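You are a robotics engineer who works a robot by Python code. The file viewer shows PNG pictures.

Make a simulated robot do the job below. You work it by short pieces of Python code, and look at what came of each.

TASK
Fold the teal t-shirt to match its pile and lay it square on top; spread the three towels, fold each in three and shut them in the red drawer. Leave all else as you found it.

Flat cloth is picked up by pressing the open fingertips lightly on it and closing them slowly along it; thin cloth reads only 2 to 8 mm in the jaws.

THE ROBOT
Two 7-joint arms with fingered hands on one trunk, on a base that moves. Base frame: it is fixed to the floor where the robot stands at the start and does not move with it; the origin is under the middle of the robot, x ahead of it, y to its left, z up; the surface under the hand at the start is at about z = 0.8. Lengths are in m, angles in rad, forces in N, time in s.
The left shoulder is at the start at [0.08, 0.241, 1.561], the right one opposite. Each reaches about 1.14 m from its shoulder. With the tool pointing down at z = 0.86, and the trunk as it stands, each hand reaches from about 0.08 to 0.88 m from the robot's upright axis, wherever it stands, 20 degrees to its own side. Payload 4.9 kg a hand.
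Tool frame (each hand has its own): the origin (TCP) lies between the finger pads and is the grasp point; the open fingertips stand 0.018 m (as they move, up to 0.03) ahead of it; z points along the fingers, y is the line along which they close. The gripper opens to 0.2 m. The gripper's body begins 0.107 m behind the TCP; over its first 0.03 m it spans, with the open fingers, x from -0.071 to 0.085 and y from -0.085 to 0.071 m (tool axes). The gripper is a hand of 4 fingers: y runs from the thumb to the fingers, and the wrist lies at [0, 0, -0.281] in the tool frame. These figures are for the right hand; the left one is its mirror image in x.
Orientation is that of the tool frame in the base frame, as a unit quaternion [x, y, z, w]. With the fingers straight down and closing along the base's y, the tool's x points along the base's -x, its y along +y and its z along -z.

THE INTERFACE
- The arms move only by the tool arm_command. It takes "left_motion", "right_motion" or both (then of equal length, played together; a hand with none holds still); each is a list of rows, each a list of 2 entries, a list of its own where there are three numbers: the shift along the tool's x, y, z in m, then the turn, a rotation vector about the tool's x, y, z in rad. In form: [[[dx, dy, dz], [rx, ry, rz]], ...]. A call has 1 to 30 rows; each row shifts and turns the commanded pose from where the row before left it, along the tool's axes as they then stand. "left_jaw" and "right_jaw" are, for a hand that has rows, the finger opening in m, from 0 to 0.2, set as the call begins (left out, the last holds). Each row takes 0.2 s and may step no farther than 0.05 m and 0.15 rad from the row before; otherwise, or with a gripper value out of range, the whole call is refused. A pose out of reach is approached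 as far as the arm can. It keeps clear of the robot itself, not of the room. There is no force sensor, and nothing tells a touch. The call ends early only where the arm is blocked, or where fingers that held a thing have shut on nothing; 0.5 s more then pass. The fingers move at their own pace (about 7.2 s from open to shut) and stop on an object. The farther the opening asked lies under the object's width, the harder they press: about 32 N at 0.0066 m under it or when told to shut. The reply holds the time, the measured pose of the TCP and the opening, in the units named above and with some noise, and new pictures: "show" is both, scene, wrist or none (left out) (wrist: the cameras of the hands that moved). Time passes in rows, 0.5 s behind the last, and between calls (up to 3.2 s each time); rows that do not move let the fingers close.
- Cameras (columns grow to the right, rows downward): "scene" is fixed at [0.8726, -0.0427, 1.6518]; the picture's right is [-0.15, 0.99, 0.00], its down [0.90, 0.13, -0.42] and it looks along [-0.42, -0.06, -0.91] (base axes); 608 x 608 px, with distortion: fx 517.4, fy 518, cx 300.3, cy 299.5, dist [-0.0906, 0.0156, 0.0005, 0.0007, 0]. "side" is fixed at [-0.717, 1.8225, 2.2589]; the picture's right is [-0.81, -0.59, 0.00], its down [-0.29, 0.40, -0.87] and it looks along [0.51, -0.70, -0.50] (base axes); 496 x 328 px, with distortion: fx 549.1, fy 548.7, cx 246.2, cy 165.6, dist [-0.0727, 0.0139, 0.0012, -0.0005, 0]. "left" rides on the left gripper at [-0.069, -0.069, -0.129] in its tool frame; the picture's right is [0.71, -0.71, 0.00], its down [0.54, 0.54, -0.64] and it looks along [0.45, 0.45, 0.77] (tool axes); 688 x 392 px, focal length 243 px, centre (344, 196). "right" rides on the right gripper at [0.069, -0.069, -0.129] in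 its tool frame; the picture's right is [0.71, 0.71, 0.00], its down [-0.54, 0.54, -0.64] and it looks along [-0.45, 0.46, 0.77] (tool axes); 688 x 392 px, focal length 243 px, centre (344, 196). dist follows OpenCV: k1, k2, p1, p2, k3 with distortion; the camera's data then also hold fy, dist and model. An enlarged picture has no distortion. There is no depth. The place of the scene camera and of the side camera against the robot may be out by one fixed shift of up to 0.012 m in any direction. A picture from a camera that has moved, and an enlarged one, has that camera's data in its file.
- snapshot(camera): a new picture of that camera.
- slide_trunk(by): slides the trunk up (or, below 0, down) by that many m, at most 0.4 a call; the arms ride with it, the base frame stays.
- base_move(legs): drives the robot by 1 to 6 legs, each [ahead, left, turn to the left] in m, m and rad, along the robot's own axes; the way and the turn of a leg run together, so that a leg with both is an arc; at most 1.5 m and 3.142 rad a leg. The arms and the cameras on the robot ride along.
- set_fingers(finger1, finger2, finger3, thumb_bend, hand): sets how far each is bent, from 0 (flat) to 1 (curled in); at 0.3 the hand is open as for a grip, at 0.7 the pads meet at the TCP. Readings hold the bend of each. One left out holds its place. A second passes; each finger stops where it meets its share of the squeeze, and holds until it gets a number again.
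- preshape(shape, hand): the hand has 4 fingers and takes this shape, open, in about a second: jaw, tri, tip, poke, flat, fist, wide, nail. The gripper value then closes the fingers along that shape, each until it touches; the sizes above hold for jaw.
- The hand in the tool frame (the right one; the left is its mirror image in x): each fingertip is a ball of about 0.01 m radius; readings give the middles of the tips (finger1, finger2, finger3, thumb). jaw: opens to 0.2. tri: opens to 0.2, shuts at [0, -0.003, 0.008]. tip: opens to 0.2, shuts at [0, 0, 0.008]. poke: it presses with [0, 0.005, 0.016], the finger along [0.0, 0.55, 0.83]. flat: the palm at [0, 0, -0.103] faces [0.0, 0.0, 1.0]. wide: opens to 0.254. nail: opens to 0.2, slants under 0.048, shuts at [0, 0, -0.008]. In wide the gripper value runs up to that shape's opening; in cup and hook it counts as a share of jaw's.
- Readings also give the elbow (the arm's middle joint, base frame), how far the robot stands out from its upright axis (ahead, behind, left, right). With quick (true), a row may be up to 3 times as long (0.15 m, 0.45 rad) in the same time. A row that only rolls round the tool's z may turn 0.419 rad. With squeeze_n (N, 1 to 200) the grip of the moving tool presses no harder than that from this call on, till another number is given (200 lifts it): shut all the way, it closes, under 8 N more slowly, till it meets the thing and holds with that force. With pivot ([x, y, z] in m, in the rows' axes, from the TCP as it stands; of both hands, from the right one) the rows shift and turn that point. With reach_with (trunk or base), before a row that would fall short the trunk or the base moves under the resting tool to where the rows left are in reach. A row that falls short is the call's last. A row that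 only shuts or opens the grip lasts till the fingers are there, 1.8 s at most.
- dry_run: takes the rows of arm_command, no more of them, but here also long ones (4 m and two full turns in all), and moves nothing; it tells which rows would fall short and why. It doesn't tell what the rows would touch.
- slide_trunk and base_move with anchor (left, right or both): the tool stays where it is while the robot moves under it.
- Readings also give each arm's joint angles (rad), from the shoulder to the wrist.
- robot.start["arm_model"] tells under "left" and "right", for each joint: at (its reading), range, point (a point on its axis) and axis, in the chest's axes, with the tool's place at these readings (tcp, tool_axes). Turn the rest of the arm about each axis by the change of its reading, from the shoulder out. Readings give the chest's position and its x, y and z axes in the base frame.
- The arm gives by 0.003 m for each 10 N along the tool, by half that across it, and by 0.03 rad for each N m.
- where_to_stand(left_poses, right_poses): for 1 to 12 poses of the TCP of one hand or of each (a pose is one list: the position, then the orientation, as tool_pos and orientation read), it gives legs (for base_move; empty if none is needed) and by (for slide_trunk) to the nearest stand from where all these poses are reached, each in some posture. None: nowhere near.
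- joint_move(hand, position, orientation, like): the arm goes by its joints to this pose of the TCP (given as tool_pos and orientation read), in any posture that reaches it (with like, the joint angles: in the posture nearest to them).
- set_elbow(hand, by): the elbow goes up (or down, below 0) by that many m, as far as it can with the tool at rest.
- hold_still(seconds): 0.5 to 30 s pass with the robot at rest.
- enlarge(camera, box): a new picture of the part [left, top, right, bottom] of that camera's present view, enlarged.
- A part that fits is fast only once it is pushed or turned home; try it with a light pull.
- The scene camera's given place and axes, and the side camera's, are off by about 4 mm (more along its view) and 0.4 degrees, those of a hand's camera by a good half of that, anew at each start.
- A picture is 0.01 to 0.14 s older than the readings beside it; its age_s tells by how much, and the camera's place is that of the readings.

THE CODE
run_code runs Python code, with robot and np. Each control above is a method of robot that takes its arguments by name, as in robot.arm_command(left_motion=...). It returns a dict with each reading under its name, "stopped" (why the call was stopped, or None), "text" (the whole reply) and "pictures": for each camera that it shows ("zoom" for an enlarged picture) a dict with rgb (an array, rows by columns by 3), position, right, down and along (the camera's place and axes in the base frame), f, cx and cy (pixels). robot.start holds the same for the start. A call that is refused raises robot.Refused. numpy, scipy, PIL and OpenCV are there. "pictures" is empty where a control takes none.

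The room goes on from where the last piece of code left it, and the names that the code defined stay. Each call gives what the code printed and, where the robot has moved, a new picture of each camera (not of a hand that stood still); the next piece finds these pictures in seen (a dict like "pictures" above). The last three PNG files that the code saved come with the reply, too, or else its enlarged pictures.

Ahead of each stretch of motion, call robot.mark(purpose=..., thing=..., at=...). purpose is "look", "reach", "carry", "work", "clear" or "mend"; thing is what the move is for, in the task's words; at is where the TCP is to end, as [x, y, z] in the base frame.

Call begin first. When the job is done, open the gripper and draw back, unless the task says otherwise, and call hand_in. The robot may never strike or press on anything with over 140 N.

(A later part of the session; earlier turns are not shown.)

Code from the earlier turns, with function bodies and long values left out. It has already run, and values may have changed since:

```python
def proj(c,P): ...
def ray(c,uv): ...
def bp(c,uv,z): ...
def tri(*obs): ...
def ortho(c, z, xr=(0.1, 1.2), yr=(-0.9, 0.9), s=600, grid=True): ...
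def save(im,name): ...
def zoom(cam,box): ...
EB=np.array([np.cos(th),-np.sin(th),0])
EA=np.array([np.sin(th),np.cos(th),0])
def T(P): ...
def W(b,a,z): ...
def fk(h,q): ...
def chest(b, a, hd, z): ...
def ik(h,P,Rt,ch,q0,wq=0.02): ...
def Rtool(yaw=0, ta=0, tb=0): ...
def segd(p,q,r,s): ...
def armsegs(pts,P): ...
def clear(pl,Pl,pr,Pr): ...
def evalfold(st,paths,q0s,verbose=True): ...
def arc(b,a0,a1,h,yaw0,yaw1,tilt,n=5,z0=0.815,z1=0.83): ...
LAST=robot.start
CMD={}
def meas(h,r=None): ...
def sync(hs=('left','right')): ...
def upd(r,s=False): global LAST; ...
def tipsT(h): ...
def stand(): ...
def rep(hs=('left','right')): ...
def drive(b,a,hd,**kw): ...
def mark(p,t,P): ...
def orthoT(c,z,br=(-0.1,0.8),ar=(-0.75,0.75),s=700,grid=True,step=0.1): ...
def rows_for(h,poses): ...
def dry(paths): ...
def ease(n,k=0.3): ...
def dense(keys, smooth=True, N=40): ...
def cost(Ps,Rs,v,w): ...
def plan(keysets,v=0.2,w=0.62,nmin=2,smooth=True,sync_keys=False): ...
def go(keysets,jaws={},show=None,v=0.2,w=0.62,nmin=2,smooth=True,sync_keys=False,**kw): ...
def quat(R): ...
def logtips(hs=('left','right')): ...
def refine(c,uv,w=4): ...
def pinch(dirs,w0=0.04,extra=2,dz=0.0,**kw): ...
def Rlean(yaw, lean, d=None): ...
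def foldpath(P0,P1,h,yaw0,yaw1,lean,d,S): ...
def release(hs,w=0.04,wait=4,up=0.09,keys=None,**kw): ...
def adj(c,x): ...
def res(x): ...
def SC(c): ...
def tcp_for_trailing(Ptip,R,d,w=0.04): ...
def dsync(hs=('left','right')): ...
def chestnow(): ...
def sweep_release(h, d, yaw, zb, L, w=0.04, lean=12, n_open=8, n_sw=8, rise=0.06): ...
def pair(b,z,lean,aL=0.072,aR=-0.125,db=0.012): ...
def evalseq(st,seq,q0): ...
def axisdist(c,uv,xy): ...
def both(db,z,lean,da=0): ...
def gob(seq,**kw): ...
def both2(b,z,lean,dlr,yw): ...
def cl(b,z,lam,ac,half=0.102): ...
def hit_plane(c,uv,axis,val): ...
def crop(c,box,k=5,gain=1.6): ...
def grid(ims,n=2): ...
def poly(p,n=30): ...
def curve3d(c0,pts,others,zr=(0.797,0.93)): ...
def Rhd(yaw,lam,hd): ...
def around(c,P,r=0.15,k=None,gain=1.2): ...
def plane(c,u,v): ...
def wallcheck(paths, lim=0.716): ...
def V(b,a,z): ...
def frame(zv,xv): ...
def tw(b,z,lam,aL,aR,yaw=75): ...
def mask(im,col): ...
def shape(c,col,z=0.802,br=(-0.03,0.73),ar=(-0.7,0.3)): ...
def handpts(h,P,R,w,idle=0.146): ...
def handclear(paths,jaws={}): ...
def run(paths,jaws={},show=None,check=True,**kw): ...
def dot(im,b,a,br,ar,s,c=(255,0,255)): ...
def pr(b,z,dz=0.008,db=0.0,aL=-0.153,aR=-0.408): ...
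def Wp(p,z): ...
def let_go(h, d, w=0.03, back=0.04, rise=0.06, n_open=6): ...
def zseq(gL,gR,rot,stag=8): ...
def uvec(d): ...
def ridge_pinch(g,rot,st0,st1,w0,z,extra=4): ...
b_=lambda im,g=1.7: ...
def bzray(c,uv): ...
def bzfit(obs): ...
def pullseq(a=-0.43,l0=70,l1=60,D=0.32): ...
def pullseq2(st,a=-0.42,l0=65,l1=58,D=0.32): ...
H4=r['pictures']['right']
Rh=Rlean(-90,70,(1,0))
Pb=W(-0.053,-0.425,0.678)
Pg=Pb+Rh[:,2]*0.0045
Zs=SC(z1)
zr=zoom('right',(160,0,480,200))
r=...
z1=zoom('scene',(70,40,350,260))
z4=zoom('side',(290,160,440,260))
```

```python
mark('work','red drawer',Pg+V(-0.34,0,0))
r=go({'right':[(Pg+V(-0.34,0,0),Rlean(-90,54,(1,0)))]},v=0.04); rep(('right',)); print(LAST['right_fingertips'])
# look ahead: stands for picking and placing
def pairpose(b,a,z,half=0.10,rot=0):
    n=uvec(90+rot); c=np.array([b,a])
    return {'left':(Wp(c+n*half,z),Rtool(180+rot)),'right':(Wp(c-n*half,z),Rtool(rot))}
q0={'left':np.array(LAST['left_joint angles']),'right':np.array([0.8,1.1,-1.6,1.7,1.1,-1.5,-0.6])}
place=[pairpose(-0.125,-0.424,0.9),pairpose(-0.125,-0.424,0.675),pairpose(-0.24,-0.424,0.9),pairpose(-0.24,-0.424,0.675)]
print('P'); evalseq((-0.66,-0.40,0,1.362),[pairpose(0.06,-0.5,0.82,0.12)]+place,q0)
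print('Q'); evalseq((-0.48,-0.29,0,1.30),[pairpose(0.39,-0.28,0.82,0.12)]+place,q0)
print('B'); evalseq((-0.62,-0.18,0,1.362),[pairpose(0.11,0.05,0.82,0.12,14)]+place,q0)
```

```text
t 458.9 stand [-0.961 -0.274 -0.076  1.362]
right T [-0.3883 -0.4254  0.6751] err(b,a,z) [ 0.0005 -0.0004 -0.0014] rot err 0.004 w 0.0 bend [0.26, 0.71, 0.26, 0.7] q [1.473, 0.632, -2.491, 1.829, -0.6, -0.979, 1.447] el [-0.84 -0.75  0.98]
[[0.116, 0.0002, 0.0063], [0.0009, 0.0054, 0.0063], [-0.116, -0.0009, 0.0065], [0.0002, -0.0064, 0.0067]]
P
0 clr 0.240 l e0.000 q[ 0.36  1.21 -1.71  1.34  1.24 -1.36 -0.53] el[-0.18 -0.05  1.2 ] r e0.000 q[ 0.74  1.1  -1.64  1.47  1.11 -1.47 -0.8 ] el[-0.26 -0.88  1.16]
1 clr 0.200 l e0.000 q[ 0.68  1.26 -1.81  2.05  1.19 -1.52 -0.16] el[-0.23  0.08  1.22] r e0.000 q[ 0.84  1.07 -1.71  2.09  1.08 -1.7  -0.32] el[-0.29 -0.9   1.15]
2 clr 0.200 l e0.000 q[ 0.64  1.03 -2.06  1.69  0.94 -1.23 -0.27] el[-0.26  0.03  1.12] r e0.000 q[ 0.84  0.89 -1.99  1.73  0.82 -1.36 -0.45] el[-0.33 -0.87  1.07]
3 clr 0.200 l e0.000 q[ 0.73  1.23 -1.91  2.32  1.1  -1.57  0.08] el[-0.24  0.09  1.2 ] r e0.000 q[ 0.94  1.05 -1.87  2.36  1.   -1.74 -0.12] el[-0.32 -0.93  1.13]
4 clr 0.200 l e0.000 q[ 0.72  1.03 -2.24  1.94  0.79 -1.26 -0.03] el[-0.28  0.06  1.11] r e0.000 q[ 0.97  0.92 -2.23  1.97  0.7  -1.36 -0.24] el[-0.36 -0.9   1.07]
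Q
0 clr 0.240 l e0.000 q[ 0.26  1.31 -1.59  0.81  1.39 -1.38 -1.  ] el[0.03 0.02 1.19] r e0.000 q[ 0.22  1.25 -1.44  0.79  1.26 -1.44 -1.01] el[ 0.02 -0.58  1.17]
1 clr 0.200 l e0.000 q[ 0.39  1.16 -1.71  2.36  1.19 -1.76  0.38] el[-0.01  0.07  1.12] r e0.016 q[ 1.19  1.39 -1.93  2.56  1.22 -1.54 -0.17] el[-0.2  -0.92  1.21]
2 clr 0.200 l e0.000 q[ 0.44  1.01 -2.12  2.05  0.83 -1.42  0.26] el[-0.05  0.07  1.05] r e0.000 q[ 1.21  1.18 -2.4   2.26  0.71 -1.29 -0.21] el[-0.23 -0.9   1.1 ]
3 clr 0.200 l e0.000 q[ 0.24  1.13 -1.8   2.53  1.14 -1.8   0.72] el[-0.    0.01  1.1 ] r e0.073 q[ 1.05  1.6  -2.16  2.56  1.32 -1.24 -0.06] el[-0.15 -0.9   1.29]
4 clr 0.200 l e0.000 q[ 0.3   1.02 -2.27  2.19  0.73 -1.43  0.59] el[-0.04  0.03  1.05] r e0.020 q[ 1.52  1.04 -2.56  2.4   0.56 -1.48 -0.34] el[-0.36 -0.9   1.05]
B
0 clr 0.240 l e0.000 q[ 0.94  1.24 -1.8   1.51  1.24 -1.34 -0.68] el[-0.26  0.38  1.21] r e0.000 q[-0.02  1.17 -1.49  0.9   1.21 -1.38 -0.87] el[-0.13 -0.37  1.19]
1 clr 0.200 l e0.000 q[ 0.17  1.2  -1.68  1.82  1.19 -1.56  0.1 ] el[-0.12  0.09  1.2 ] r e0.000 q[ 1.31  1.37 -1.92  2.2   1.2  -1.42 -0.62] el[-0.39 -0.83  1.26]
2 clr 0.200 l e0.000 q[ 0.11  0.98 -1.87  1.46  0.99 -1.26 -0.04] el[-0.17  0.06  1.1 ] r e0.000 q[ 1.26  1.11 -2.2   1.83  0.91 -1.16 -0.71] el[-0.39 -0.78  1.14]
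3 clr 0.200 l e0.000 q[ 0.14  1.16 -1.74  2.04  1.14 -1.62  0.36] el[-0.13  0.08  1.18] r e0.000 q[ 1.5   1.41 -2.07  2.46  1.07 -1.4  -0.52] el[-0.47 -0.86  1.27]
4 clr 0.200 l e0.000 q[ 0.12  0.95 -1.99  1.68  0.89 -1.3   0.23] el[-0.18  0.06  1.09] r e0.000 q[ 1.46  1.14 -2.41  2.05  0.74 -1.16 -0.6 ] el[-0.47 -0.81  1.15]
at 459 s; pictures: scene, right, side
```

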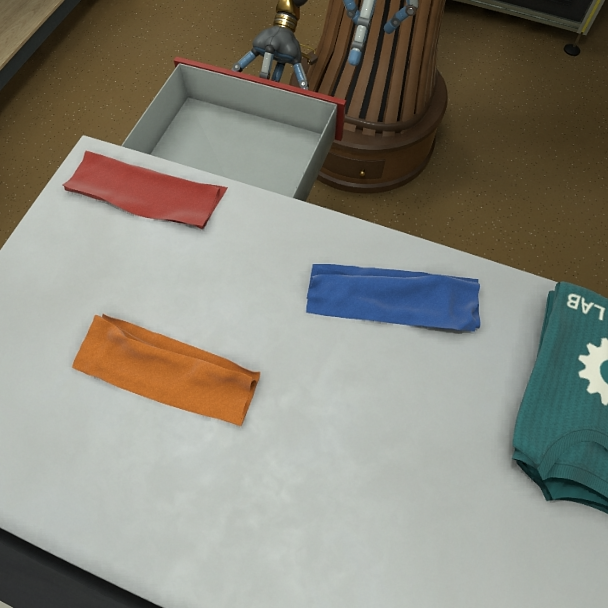

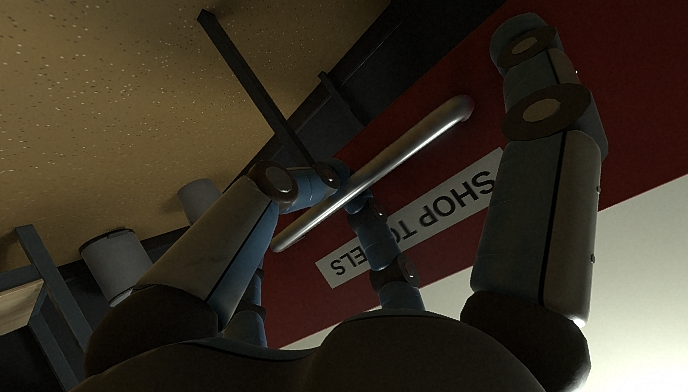

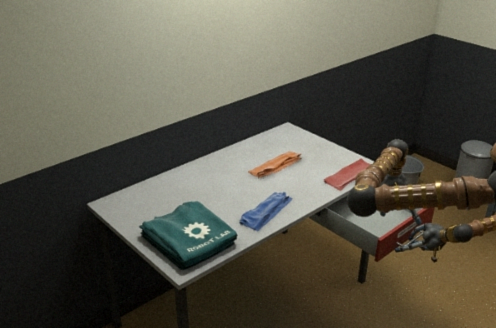

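```python
P,R=CMD['right']
mark('clear','red drawer',P-R[:,2]*0.04)
p=[(P-R[:,2]*d,R) for d in (0,0,0.001,0.002,0.006,0.014,0.026,0.038)]
r=run({'right':p},{'right':0.025}); rep(('right',))
mark('reach','red towel',W(0.053,-0.388,0.88))
stP=(-0.66,-0.40); s0=stand(); off=np.array([s0[0]-stP[0],s0[1]-stP[1]])
g={'left':np.array([0.054,-0.388]),'right':np.array([0.063,-0.620])}
keys={'right':[(W(-0.435,-0.44,0.77),Rlean(-88,42,(1,0))),(W(-0.38,-0.48,0.86),Rlean(-65,20,(1,0))),(W(-0.29,-0.50,0.895),Rlean(-25,3,(1,0))),(Wp(g['right']+off,0.895),Rtool(2))],
      'left':[(W(-0.37,-0.16,0.97),Rtool(180)),(W(-0.33,-0.17,0.95),Rtool(180)),(W(-0.28,-0.20,0.92),Rtool(181)),(Wp(g['left']+off,0.895),Rtool(182))]}
paths=plan(keys,v=0.2,sync_keys=True); print(handclear(paths,{'right':0.04,'left':0.04}),len(paths['left']))
r=run(paths,{'right':0.04,'left':0.04},show='both'); rep()
S34=dict(r['pictures'])
r=drive(stP[0],stP[1],0); dsync(); rep()
```

```text
t 461.6 stand [-0.961 -0.274 -0.076  1.362]
right T [-0.4196 -0.4252  0.699 ] err(b,a,z) [-0.0001 -0.0002  0.0002] rot err 0.005 w 0.0246 bend [0.0, 0.65, 0.0, 0.65] q [1.496, 0.688, -2.564, 1.937, -0.607, -1.054, 1.466] el [-0.84 -0.77  0.99]
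0.07910910202554336 22
t 467.1 stand [-0.961 -0.274 -0.076  1.362]
left T [-0.2462 -0.2621  0.8942] err(b,a,z) [ 0.0005  0.0003 -0.0008] rot err 0.003 w 0.0403 bend [0.0, 0.62, 0.0, 0.62] q [0.384, 1.29, -1.655, 1.468, 1.292, -1.459, -0.419] el [-0.47  0.09  1.24]
right T [-0.2381 -0.4946  0.8946] err(b,a,z) [-0.0004 -0.0002 -0.0004] rot err 0.006 w 0.0386 bend [0.0, 0.62, 0.0, 0.62] q [0.714, 1.44, -1.838, 1.569, 1.435, -1.309, -0.719] el [-0.53 -0.77  1.29]
t 470.7 stand [-0.659 -0.398 -0.362  1.362]
left T [ 0.0549 -0.3869  0.8945] err(b,a,z) [-0.0003 -0.0002 -0.    ] rot err 0.000 w 0.0403 bend [0.0, 0.62, 0.0, 0.62] q [0.384, 1.29, -1.655, 1.471, 1.29, -1.461, -0.417] el [-0.17 -0.04  1.24]
right T [ 0.0646 -0.6192  0.8946] err(b,a,z) [-0.      0.0001  0.0002] rot err 0.000 w 0.0386 bend [0.0, 0.62, 0.0, 0.62] q [0.714, 1.44, -1.838, 1.567, 1.435, -1.309, -0.721] el [-0.22 -0.9   1.29]
at 471 s; pictures: scene, right, left, side
```

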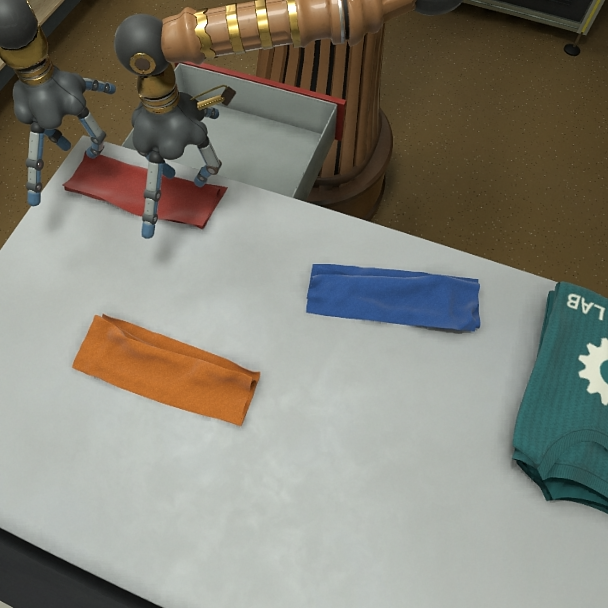

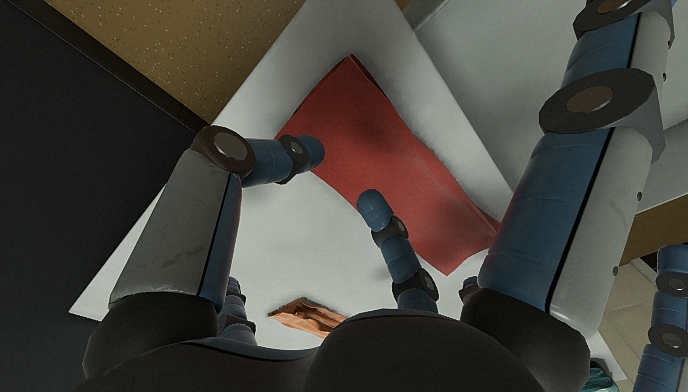

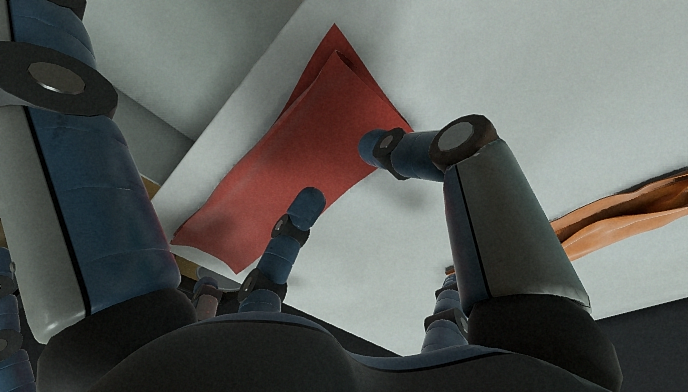

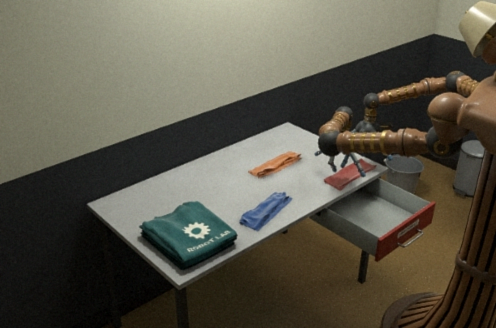

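```python
iL=orthoT(seen['left'],0.805,(-0.04,0.16),(-0.50,-0.30),2500,step=0.02); iR=orthoT(seen['right'],0.805,(-0.04,0.16),(-0.72,-0.52),2500,step=0.02)
save(b_(np.hstack([iL[:500,:500],iR[:500,:500]]),1.3),'a.png')
save(b_(np.vstack([S34['left']['rgb'],S34['right']['rgb']]),1.3),'b.png')
D1=zoom('side',(305,170,445,265)); save(b_(D1['rgb'],1.3),'c.png')
```

```text
at 471 s; pictures: a.png, b.png, c.png
```

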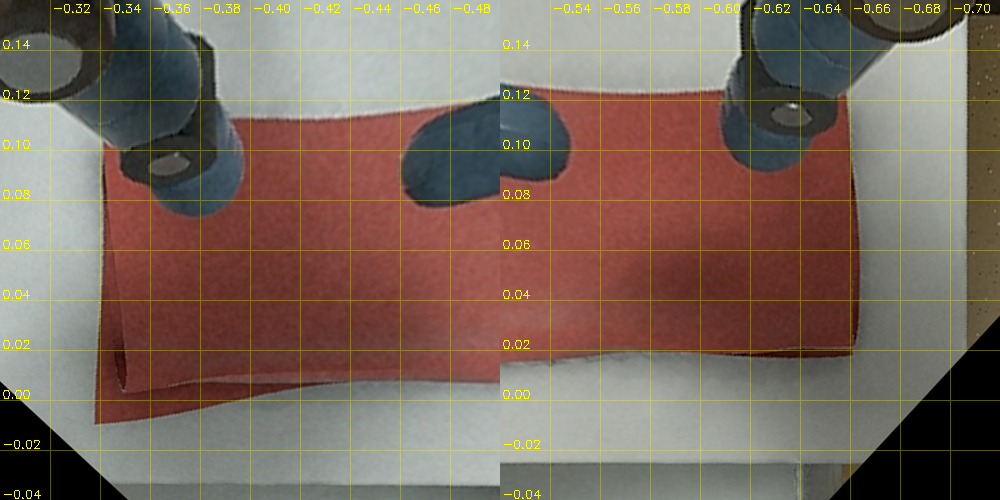

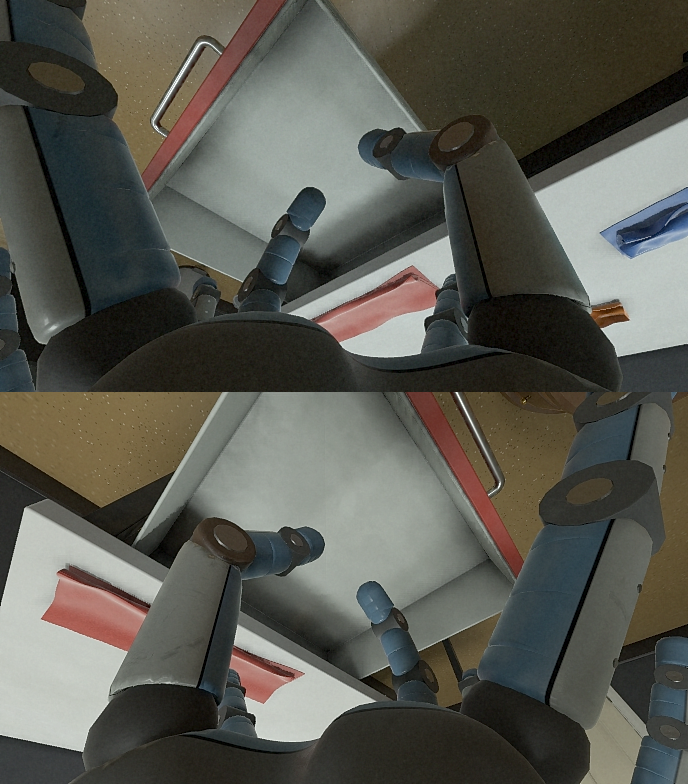

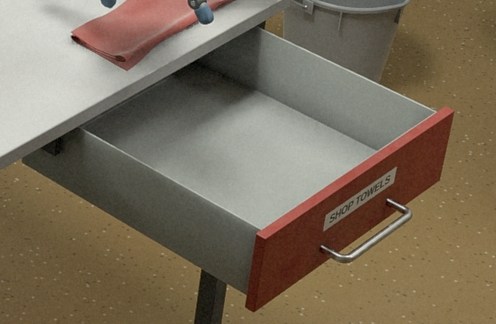

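```python
def azfit(obs):
    A=np.zeros((2,2));b=np.zeros(2); rs=[]
    for c,uv in obs:
        d=ray(c,uv); o=T(np.asarray(c['position'])); o=np.array([o[1],o[2]]); d=np.array([d@EA,d[2]]); d/=np.linalg.norm(d); M=np.eye(2)-np.outer(d,d); A+=M; b+=M@o; rs.append((o,M))
    p=np.linalg.solve(A,b); return p,[round(float(np.linalg.norm(M@(p-o))),4) for o,M in rs]
cL,cR=S34['left'],S34['right']
print('floor right',azfit([(cL,(170,186)),(cL,(230,222)),(cR,(258,6)),(cR,(200,91))]))
print('rim right',azfit([(cL,(175,250)),(cL,(235,278)),(cR,(222,6)),(cR,(160,113))]))
print('rim left',azfit([(cL,(330,8)),(cL,(420,120)),(cR,(470,230)),(cR,(385,273))]))
print('floor left',[hit_plane(cR,uv,1,-0.215) for uv in [(486,168),(400,219)]])
print('floor front',[hit_plane(cL,uv,2,0.652) for uv in [(166,183),(255,70)]],[hit_plane(cR,uv,2,0.652) for uv in [(488,167),(400,30)]])
print('panel top inner',[hit_plane(cL,uv,2,0.766) for uv in [(150,190),(283,0)]],[hit_plane(cR,uv,2,0.766) for uv in [(515,183),(406,0)]])
g={'left':np.array([0.054,-0.390]),'right':np.array([0.065,-0.618])}
mark('reach','red towel',Wp(g['left'],0.8188))
r=go({'left':[(Wp(g['left'],0.8188),Rtool(182))],'right':[(Wp(g['right'],0.8188),Rtool(2))]},v=0.1); rep()
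r=pinch({'left':(0.035,-1),'right':(-0.035,1)},w0=0.04,extra=4,squeeze_n=10); rep()
mark('carry','red towel',W(-0.125,-0.328,0.675))
r=go({h:[(CMD[h][0]+V(0,0,0.06),CMD[h][1])] for h in g},v=0.1,show='both'); rep()
z4=zoom('side',(305,140,395,200)); save(b_(z4['rgb'],1.2),'a.png')
z1=zoom('scene',(30,100,250,260)); save(b_(z1['rgb'],1.2),'b.png')
```

```text
floor right (array([-0.627 ,  0.6609]), [0.0017, 0.0017, 0.0005, 0.0006])
rim right (array([-0.6278,  0.7699]), [0.0008, 0.0008, 0.0006, 0.0006])
rim left (array([-0.21  ,  0.7569]), [0.0017, 0.0017, 0.0014, 0.0013])
floor left [array([-0.3279, -0.215 ,  0.6553]), array([-0.1414, -0.215 ,  0.6572])]
floor front [array([-0.3449, -0.6331,  0.652 ]), array([-0.3413, -0.3423,  0.652 ])] [array([-0.3317, -0.2115,  0.652 ]), array([-0.333 , -0.4915,  0.652 ])]
panel top inner [array([-0.3467, -0.5268,  0.766 ]), array([-0.3486, -0.2358,  0.766 ])] [array([-0.3392, -0.2712,  0.766 ]), array([-0.3395, -0.5281,  0.766 ])]
t 472.1 stand [-0.659 -0.398 -0.362  1.363]
left T [ 0.0538 -0.39    0.8208] err(b,a,z) [-0.0002  0.      0.002 ] rot err 0.006 w 0.0409 bend [0.0, 0.62, 0.0, 0.62] q [0.351, 1.206, -1.707, 1.37, 1.225, -1.375, -0.452] el [-0.18 -0.05  1.2 ]
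right T [ 0.065  -0.6182  0.821 ] err(b,a,z) [ 0.     -0.0002  0.0022] rot err 0.003 w 0.0392 bend [0.0, 0.62, 0.0, 0.62] q [0.682, 1.347, -1.899, 1.475, 1.361, -1.23, -0.745] el [-0.22 -0.88  1.25]
t 474.8 stand [-0.659 -0.398 -0.362  1.363]
left T [ 0.0546 -0.4075  0.8206] err(b,a,z) [-0.      0.0005  0.0018] rot err 0.005 w 0.0025 bend [0.24, 0.7, 0.21, 0.69] q [0.316, 1.203, -1.693, 1.346, 1.225, -1.377, -0.445] el [-0.17 -0.07  1.2 ]
right T [ 0.065  -0.5997  0.821 ] err(b,a,z) [0.0006 0.0003 0.0022] rot err 0.003 w 0.002 bend [0.24, 0.7, 0.24, 0.69] q [0.656, 1.34, -1.888, 1.473, 1.354, -1.237, -0.719] el [-0.22 -0.87  1.25]
t 476.1 stand [-0.659 -0.398 -0.362  1.363]
left T [ 0.0541 -0.4085  0.8789] err(b,a,z) [-0.0005 -0.0005  0.0001] rot err 0.004 w 0.0022 bend [0.26, 0.7, 0.26, 0.69] q [0.337, 1.267, -1.655, 1.426, 1.272, -1.445, -0.41] el [-0.16 -0.06  1.23]
right T [ 0.0639 -0.5997  0.8789] err(b,a,z) [-0.0005  0.0003  0.0001] rot err 0.003 w 0.0017 bend [0.26, 0.7, 0.26, 0.69] q [0.682, 1.414, -1.845, 1.555, 1.408, -1.293, -0.695] el [-0.22 -0.89  1.28]
at 476 s; pictures: scene, right, left, side, a.png, b.png
```

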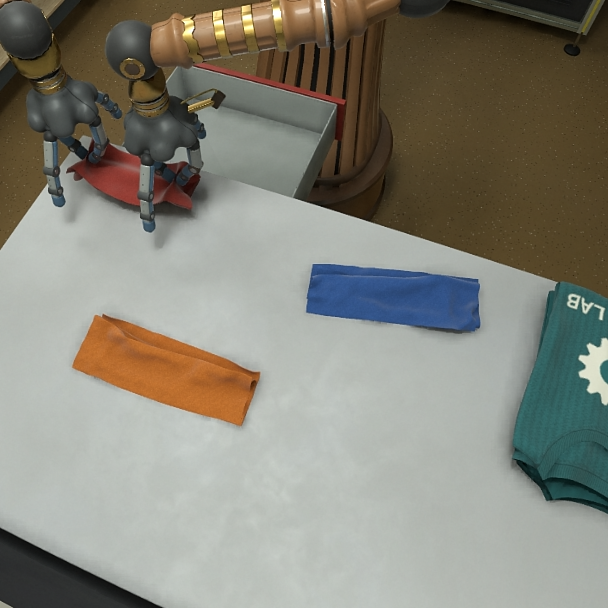

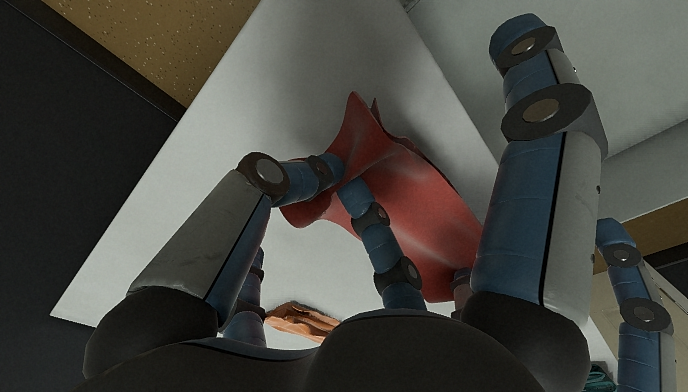

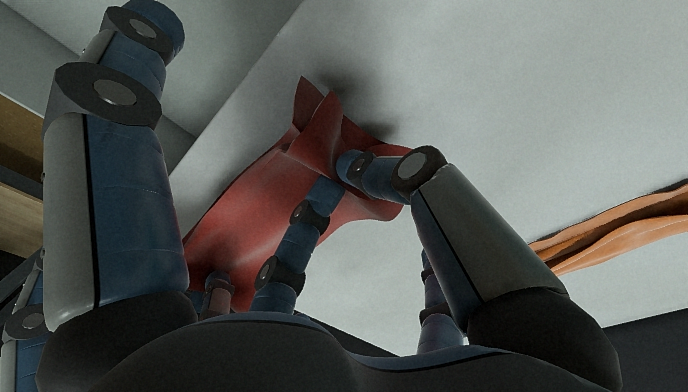

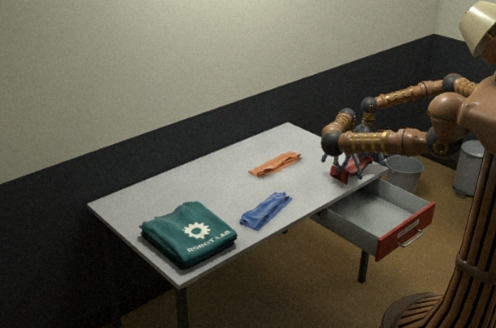

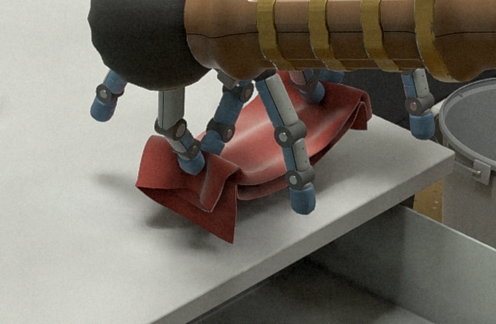

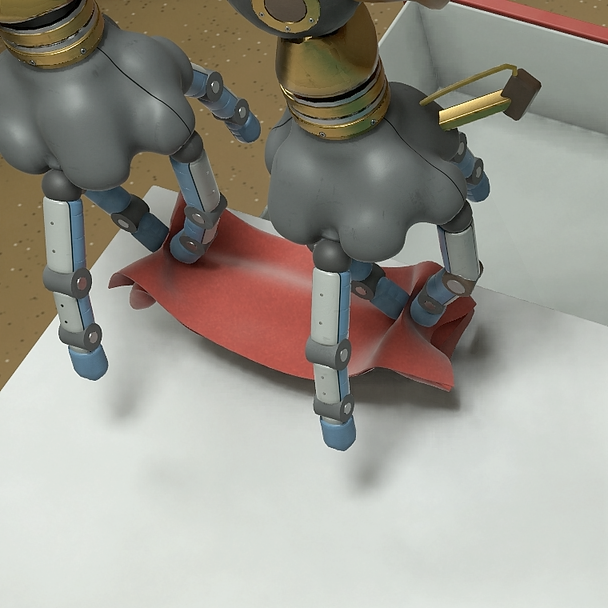

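```python
AC=-0.420
mark('carry','red towel',W(-0.13,AC+0.10,0.68))
seq=[pairpose(-0.02,-0.475,0.895,0.098,1.5),pairpose(-0.14,-0.43,0.885,0.10),pairpose(-0.182,AC,0.83,0.10),pairpose(-0.18,AC,0.765,0.10),pairpose(-0.155,AC,0.728,0.10),pairpose(-0.133,AC,0.707,0.10),pairpose(-0.13,AC,0.695,0.10)]
paths=plan({h:[p[h] for p in seq] for h in('left','right')},v=0.13,sync_keys=True)
print([T(p[0])[[0,2]].round(3).tolist() for p in paths['left']])
r=run(paths,show='both'); rep()
z4=zoom('side',(315,170,445,260)); save(b_(z4['rgb'],1.3),'a.png')
save(b_(np.vstack([r['pictures']['left']['rgb'],r['pictures']['right']['rgb']]),1.4),'b.png')
```

```text
[[0.052, 0.879], [0.044, 0.881], [0.032, 0.884], [0.015, 0.887], [-0.004, 0.891], [-0.026, 0.893], [-0.048, 0.893], [-0.071, 0.891], [-0.094, 0.889], [-0.116, 0.886], [-0.139, 0.879], [-0.157, 0.863], [-0.172, 0.843], [-0.181, 0.82], [-0.181, 0.795], [-0.179, 0.77], [-0.169, 0.748], [-0.156, 0.73], [-0.143, 0.717], [-0.133, 0.706], [-0.131, 0.698], [-0.13, 0.695]]
t 481.2 stand [-0.659 -0.398 -0.362  1.362]
left T [-0.1314 -0.3203  0.695 ] err(b,a,z) [-0.0014 -0.0003  0.    ] rot err 0.003 w 0.0022 bend [0.26, 0.7, 0.26, 0.69] q [0.667, 1.056, -2.053, 1.766, 0.939, -1.264, -0.241] el [-0.26  0.05  1.12]
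right T [-0.1297 -0.5181  0.6946] err(b,a,z) [ 0.0003  0.0019 -0.0004] rot err 0.004 w 0.0017 bend [0.26, 0.7, 0.26, 0.69] q [0.688, 1.168, -2.152, 1.792, 0.993, -1.15, -0.223] el [-0.25 -0.87  1.17]
at 481 s; pictures: scene, right, left, side, a.png, b.png
```

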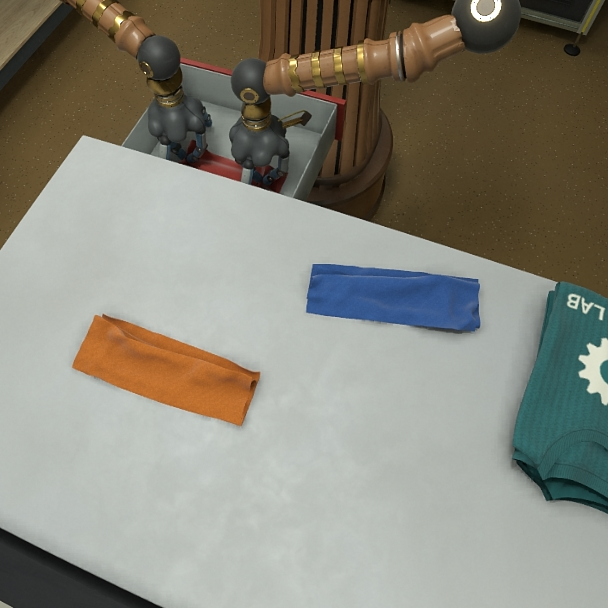

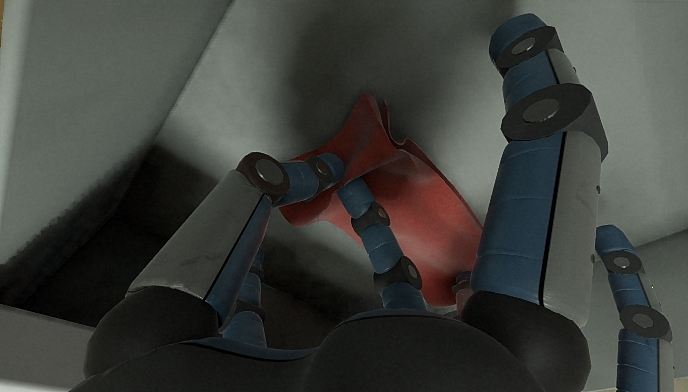

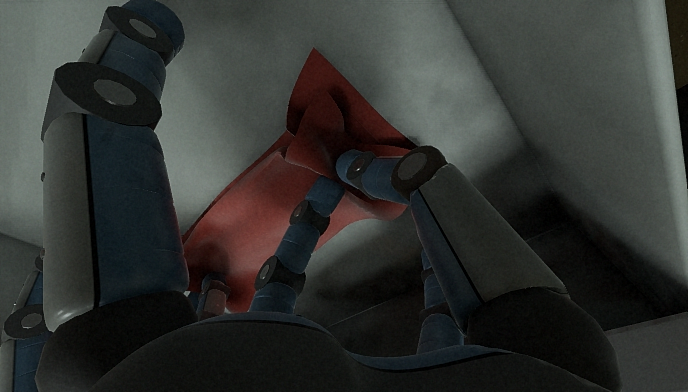

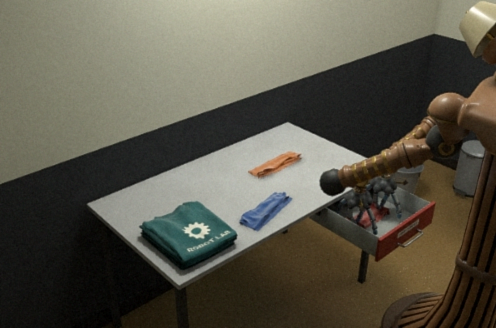

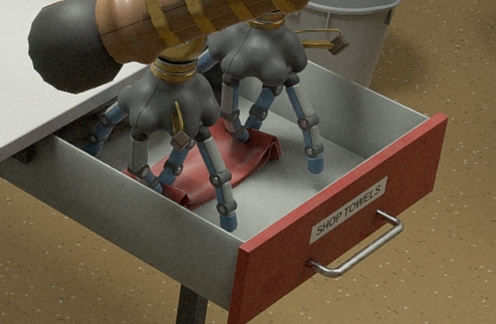

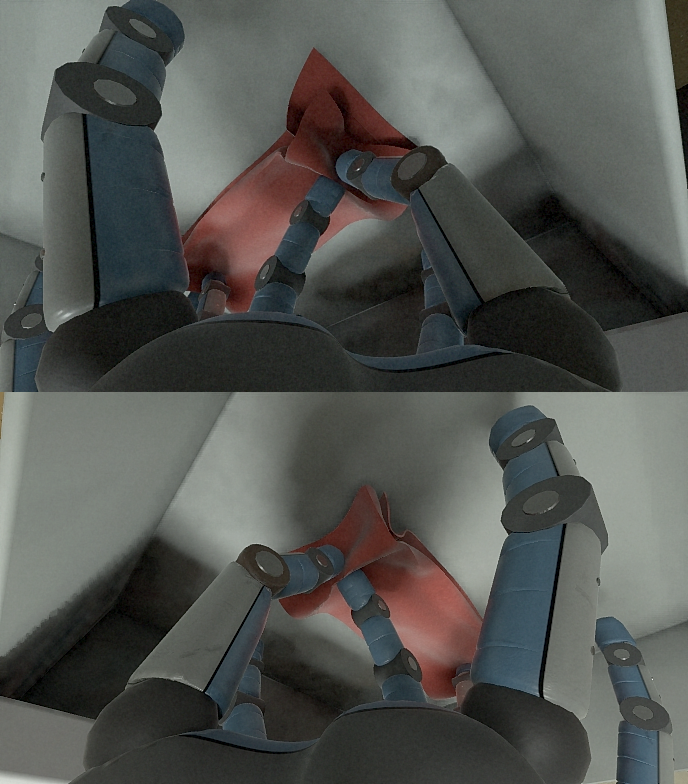

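```python
r=gob([pairpose(-0.13,AC,0.6775,0.10)],v=0.03,show='both'); rep()
zl=zoom('left',(230,20,470,260)); zr=zoom('right',(230,20,470,260))
save(b_(np.vstack([zl['rgb'],zr['rgb']]),1.5),'b.png')
z4=zoom('side',(335,185,405,232)); save(b_(z4['rgb'],1.3),'a.png')
```

```text
t 482.4 stand [-0.659 -0.398 -0.362  1.362]
left T [-0.1306 -0.3204  0.6783] err(b,a,z) [-0.0006 -0.0004  0.0008] rot err 0.003 w 0.0022 bend [0.26, 0.7, 0.26, 0.69] q [0.661, 1.035, -2.063, 1.728, 0.925, -1.241, -0.255] el [-0.26  0.04  1.12]
right T [-0.1298 -0.5184  0.6789] err(b,a,z) [0.0002 0.0016 0.0014] rot err 0.005 w 0.0017 bend [0.26, 0.7, 0.26, 0.69] q [0.684, 1.145, -2.162, 1.758, 0.977, -1.133, -0.234] el [-0.25 -0.86  1.16]
at 482 s; pictures: scene, right, left, side, b.png, a.png
```

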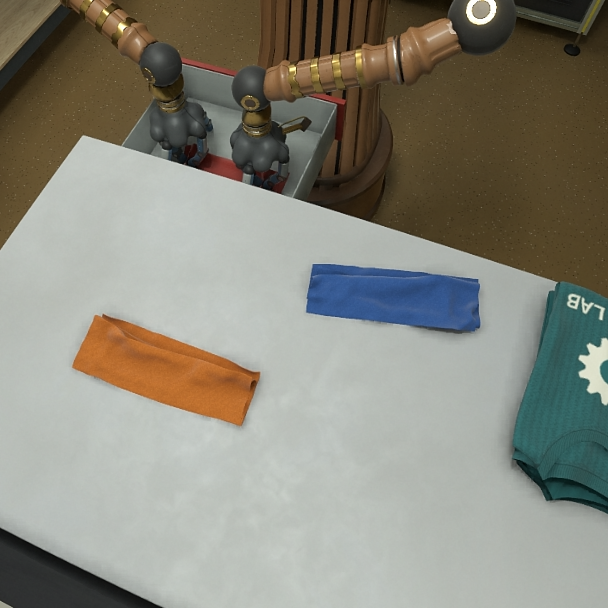

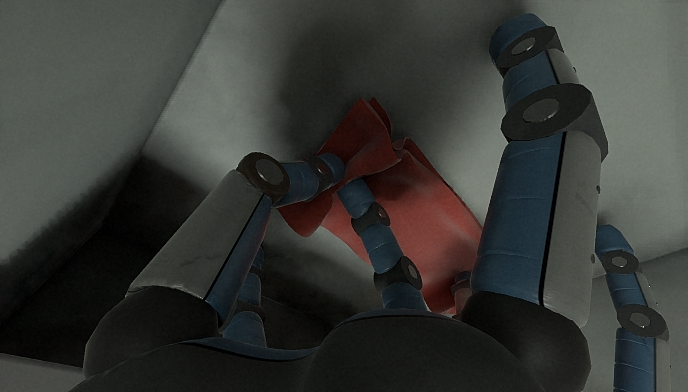

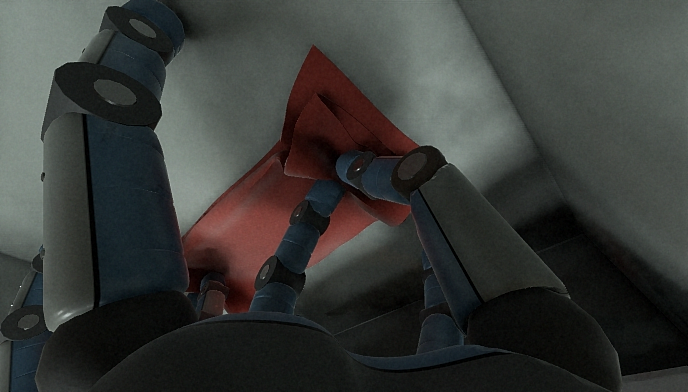

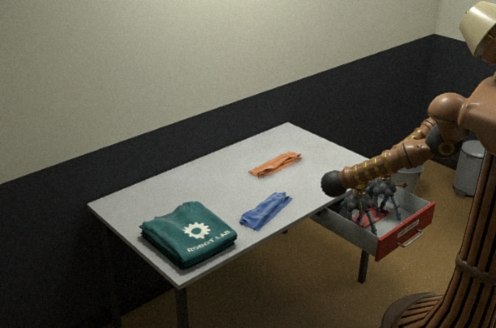

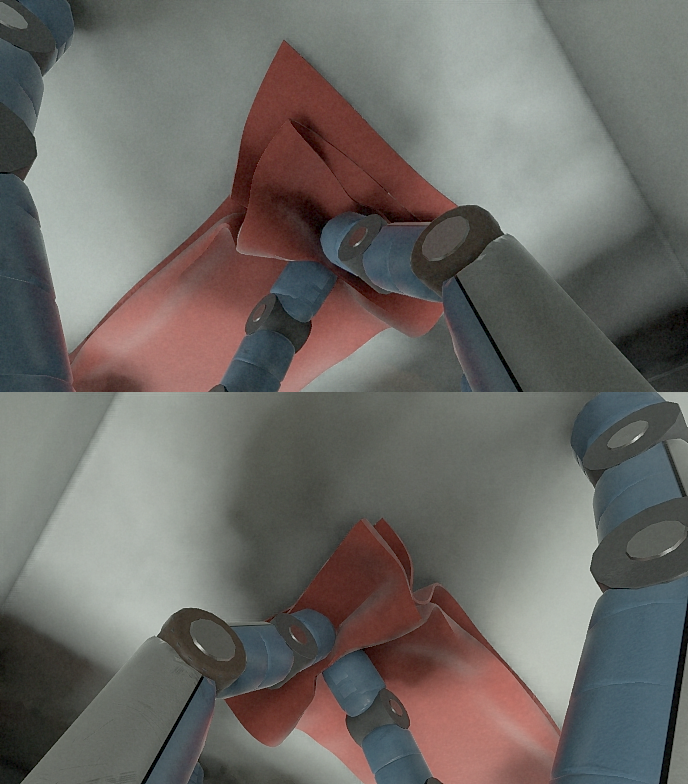

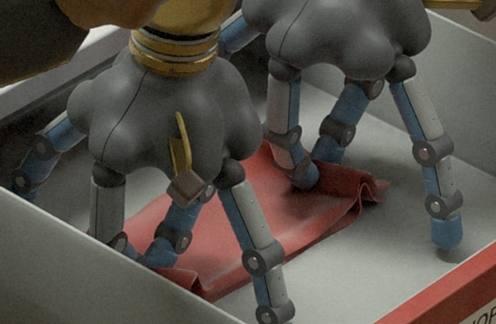

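```python
mark('work','red towel',W(-0.13,AC+0.10,0.676))
r=run({h:[pairpose(-0.13,AC,0.6757,0.10)[h]] for h in('left','right')})
for h in('left','right'):
    r=upd(robot.set_fingers(thumb_bend=0.53,hand=h)); print(LAST[h+'_fingertips'],LAST[h+'_bend'],LAST[h+'_shape'])
rep()
zl=zoom('left',(230,20,470,260)); zr=zoom('right',(230,20,470,260))
save(b_(np.vstack([zl['rgb'],zr['rgb']]),1.5),'b.png')
z4=zoom('side',(335,185,405,232)); save(b_(z4['rgb'],1.3),'a.png')
```

```text
[[-0.1139, 0.0002, 0.0054], [0.0005, -0.0012, 0.0016], [0.1147, 0.0001, 0.0059], [0.0002, -0.0226, 0.0063]] [0.26, 0.74, 0.26, 0.63] fingers
[[0.1156, 0.0, 0.0058], [-0.0001, -0.0011, 0.002], [-0.1153, 0.0006, 0.0065], [0.0001, -0.0251, 0.0063]] [0.26, 0.74, 0.26, 0.62] fingers
t 485.5 stand [-0.659 -0.398 -0.362  1.362]
left T [-0.1311 -0.3206  0.6764] err(b,a,z) [-0.0011 -0.0006  0.0007] rot err 0.003 w 0.1074 bend [0.26, 0.76, 0.26, 0.56] q [0.66, 1.033, -2.065, 1.724, 0.923, -1.241, -0.253] el [-0.26  0.04  1.12]
right T [-0.1297 -0.5179  0.6768] err(b,a,z) [0.0003 0.0021 0.0011] rot err 0.005 w 0.1032 bend [0.26, 0.74, 0.26, 0.62] q [0.681, 1.143, -2.164, 1.754, 0.976, -1.131, -0.234] el [-0.25 -0.86  1.16]
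at 486 s; pictures: scene, right, left, side, b.png, a.png
```

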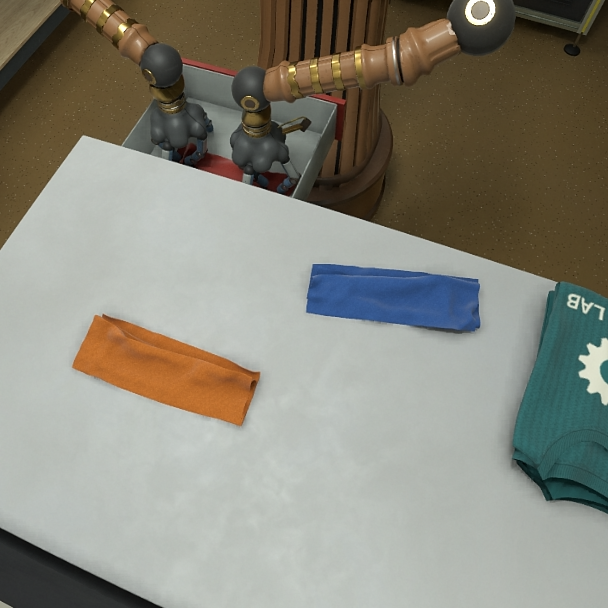

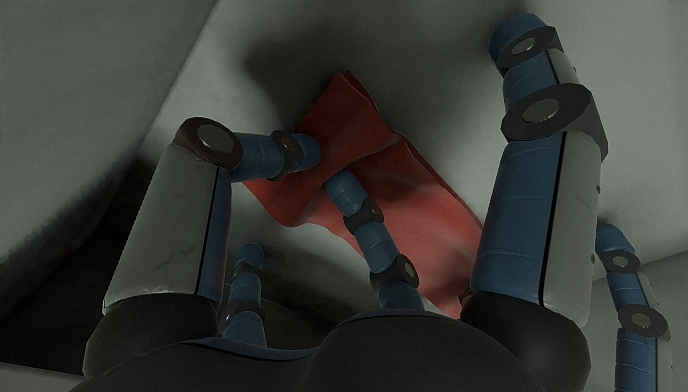

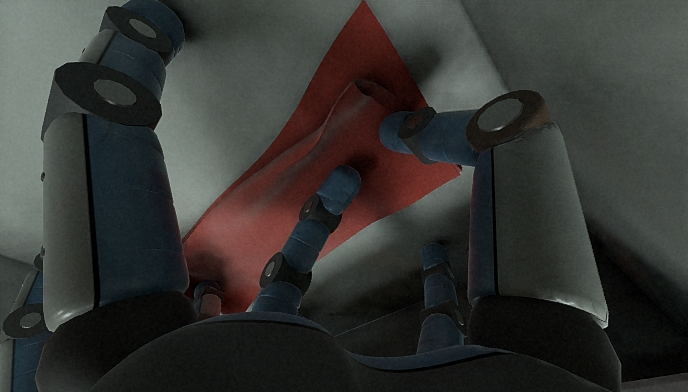

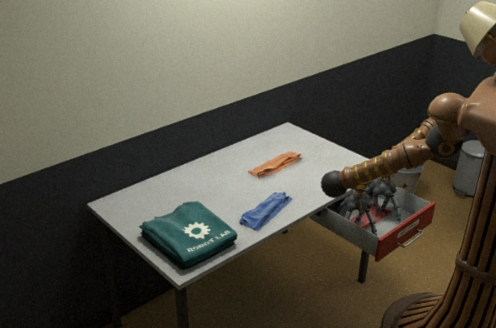

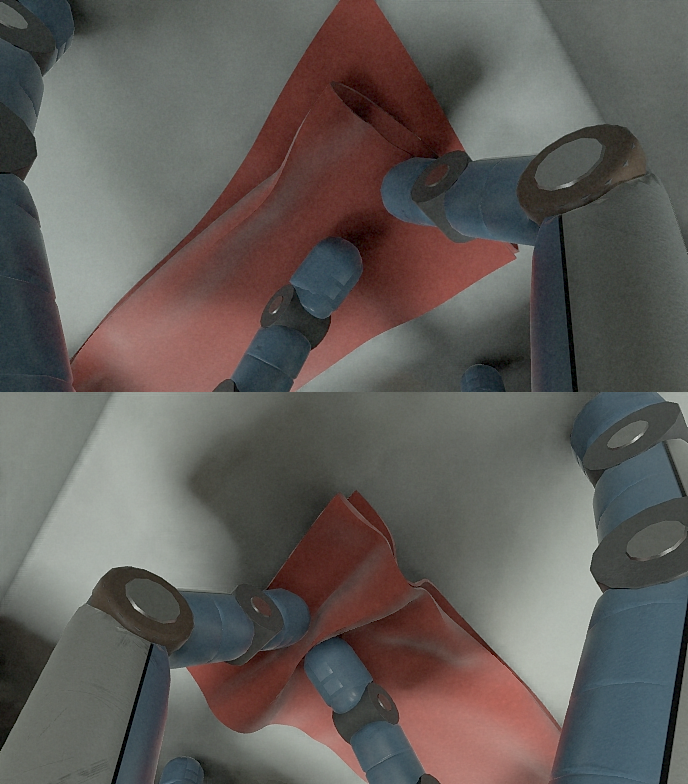

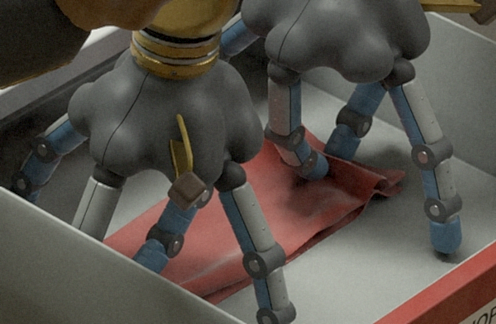

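```python
r=upd(robot.hold_still(seconds=1.0)); rep(); print(LAST['left_fingertips'],LAST['right_fingertips'])
cl_=robot.snapshot(camera='left')['pictures']['left']; cr_=robot.snapshot(camera='right')['pictures']['right']
iL=orthoT(cl_,0.661,(-0.23,-0.03),(-0.42,-0.22),2500,step=0.02); iR=orthoT(cr_,0.661,(-0.23,-0.03),(-0.62,-0.42),2500,step=0.02)
save(b_(np.hstack([iL[:500,:500],iR[:500,:500]]),1.6),'b.png')
z4=zoom('side',(335,185,405,232)); save(b_(z4['rgb'],1.3),'a.png')
```

```text
t 488.1 stand [-0.659 -0.398 -0.362  1.362]
left T [-0.1307 -0.3204  0.6769] err(b,a,z) [-0.0007 -0.0004  0.0012] rot err 0.005 w 0.11 bend [0.26, 0.76, 0.26, 0.54] q [0.656, 1.033, -2.063, 1.724, 0.923, -1.244, -0.251] el [-0.26  0.04  1.12]
right T [-0.1298 -0.5184  0.6767] err(b,a,z) [0.0002 0.0016 0.001 ] rot err 0.006 w 0.1105 bend [0.26, 0.76, 0.26, 0.53] q [0.679, 1.143, -2.164, 1.752, 0.976, -1.134, -0.232] el [-0.25 -0.86  1.16]
[[-0.1139, 0.0002, 0.0054], [-0.0004, -0.0041, -0.0008], [0.1147, 0.0001, 0.0059], [0.0002, -0.048, 0.0073]] [[0.1156, 0.0, 0.0058], [-0.0002, -0.0049, -0.0003], [-0.1153, 0.0006, 0.0065], [-0.0004, -0.0485, 0.0065]]
at 488 s; pictures: scene, right, side, b.png, a.png
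```

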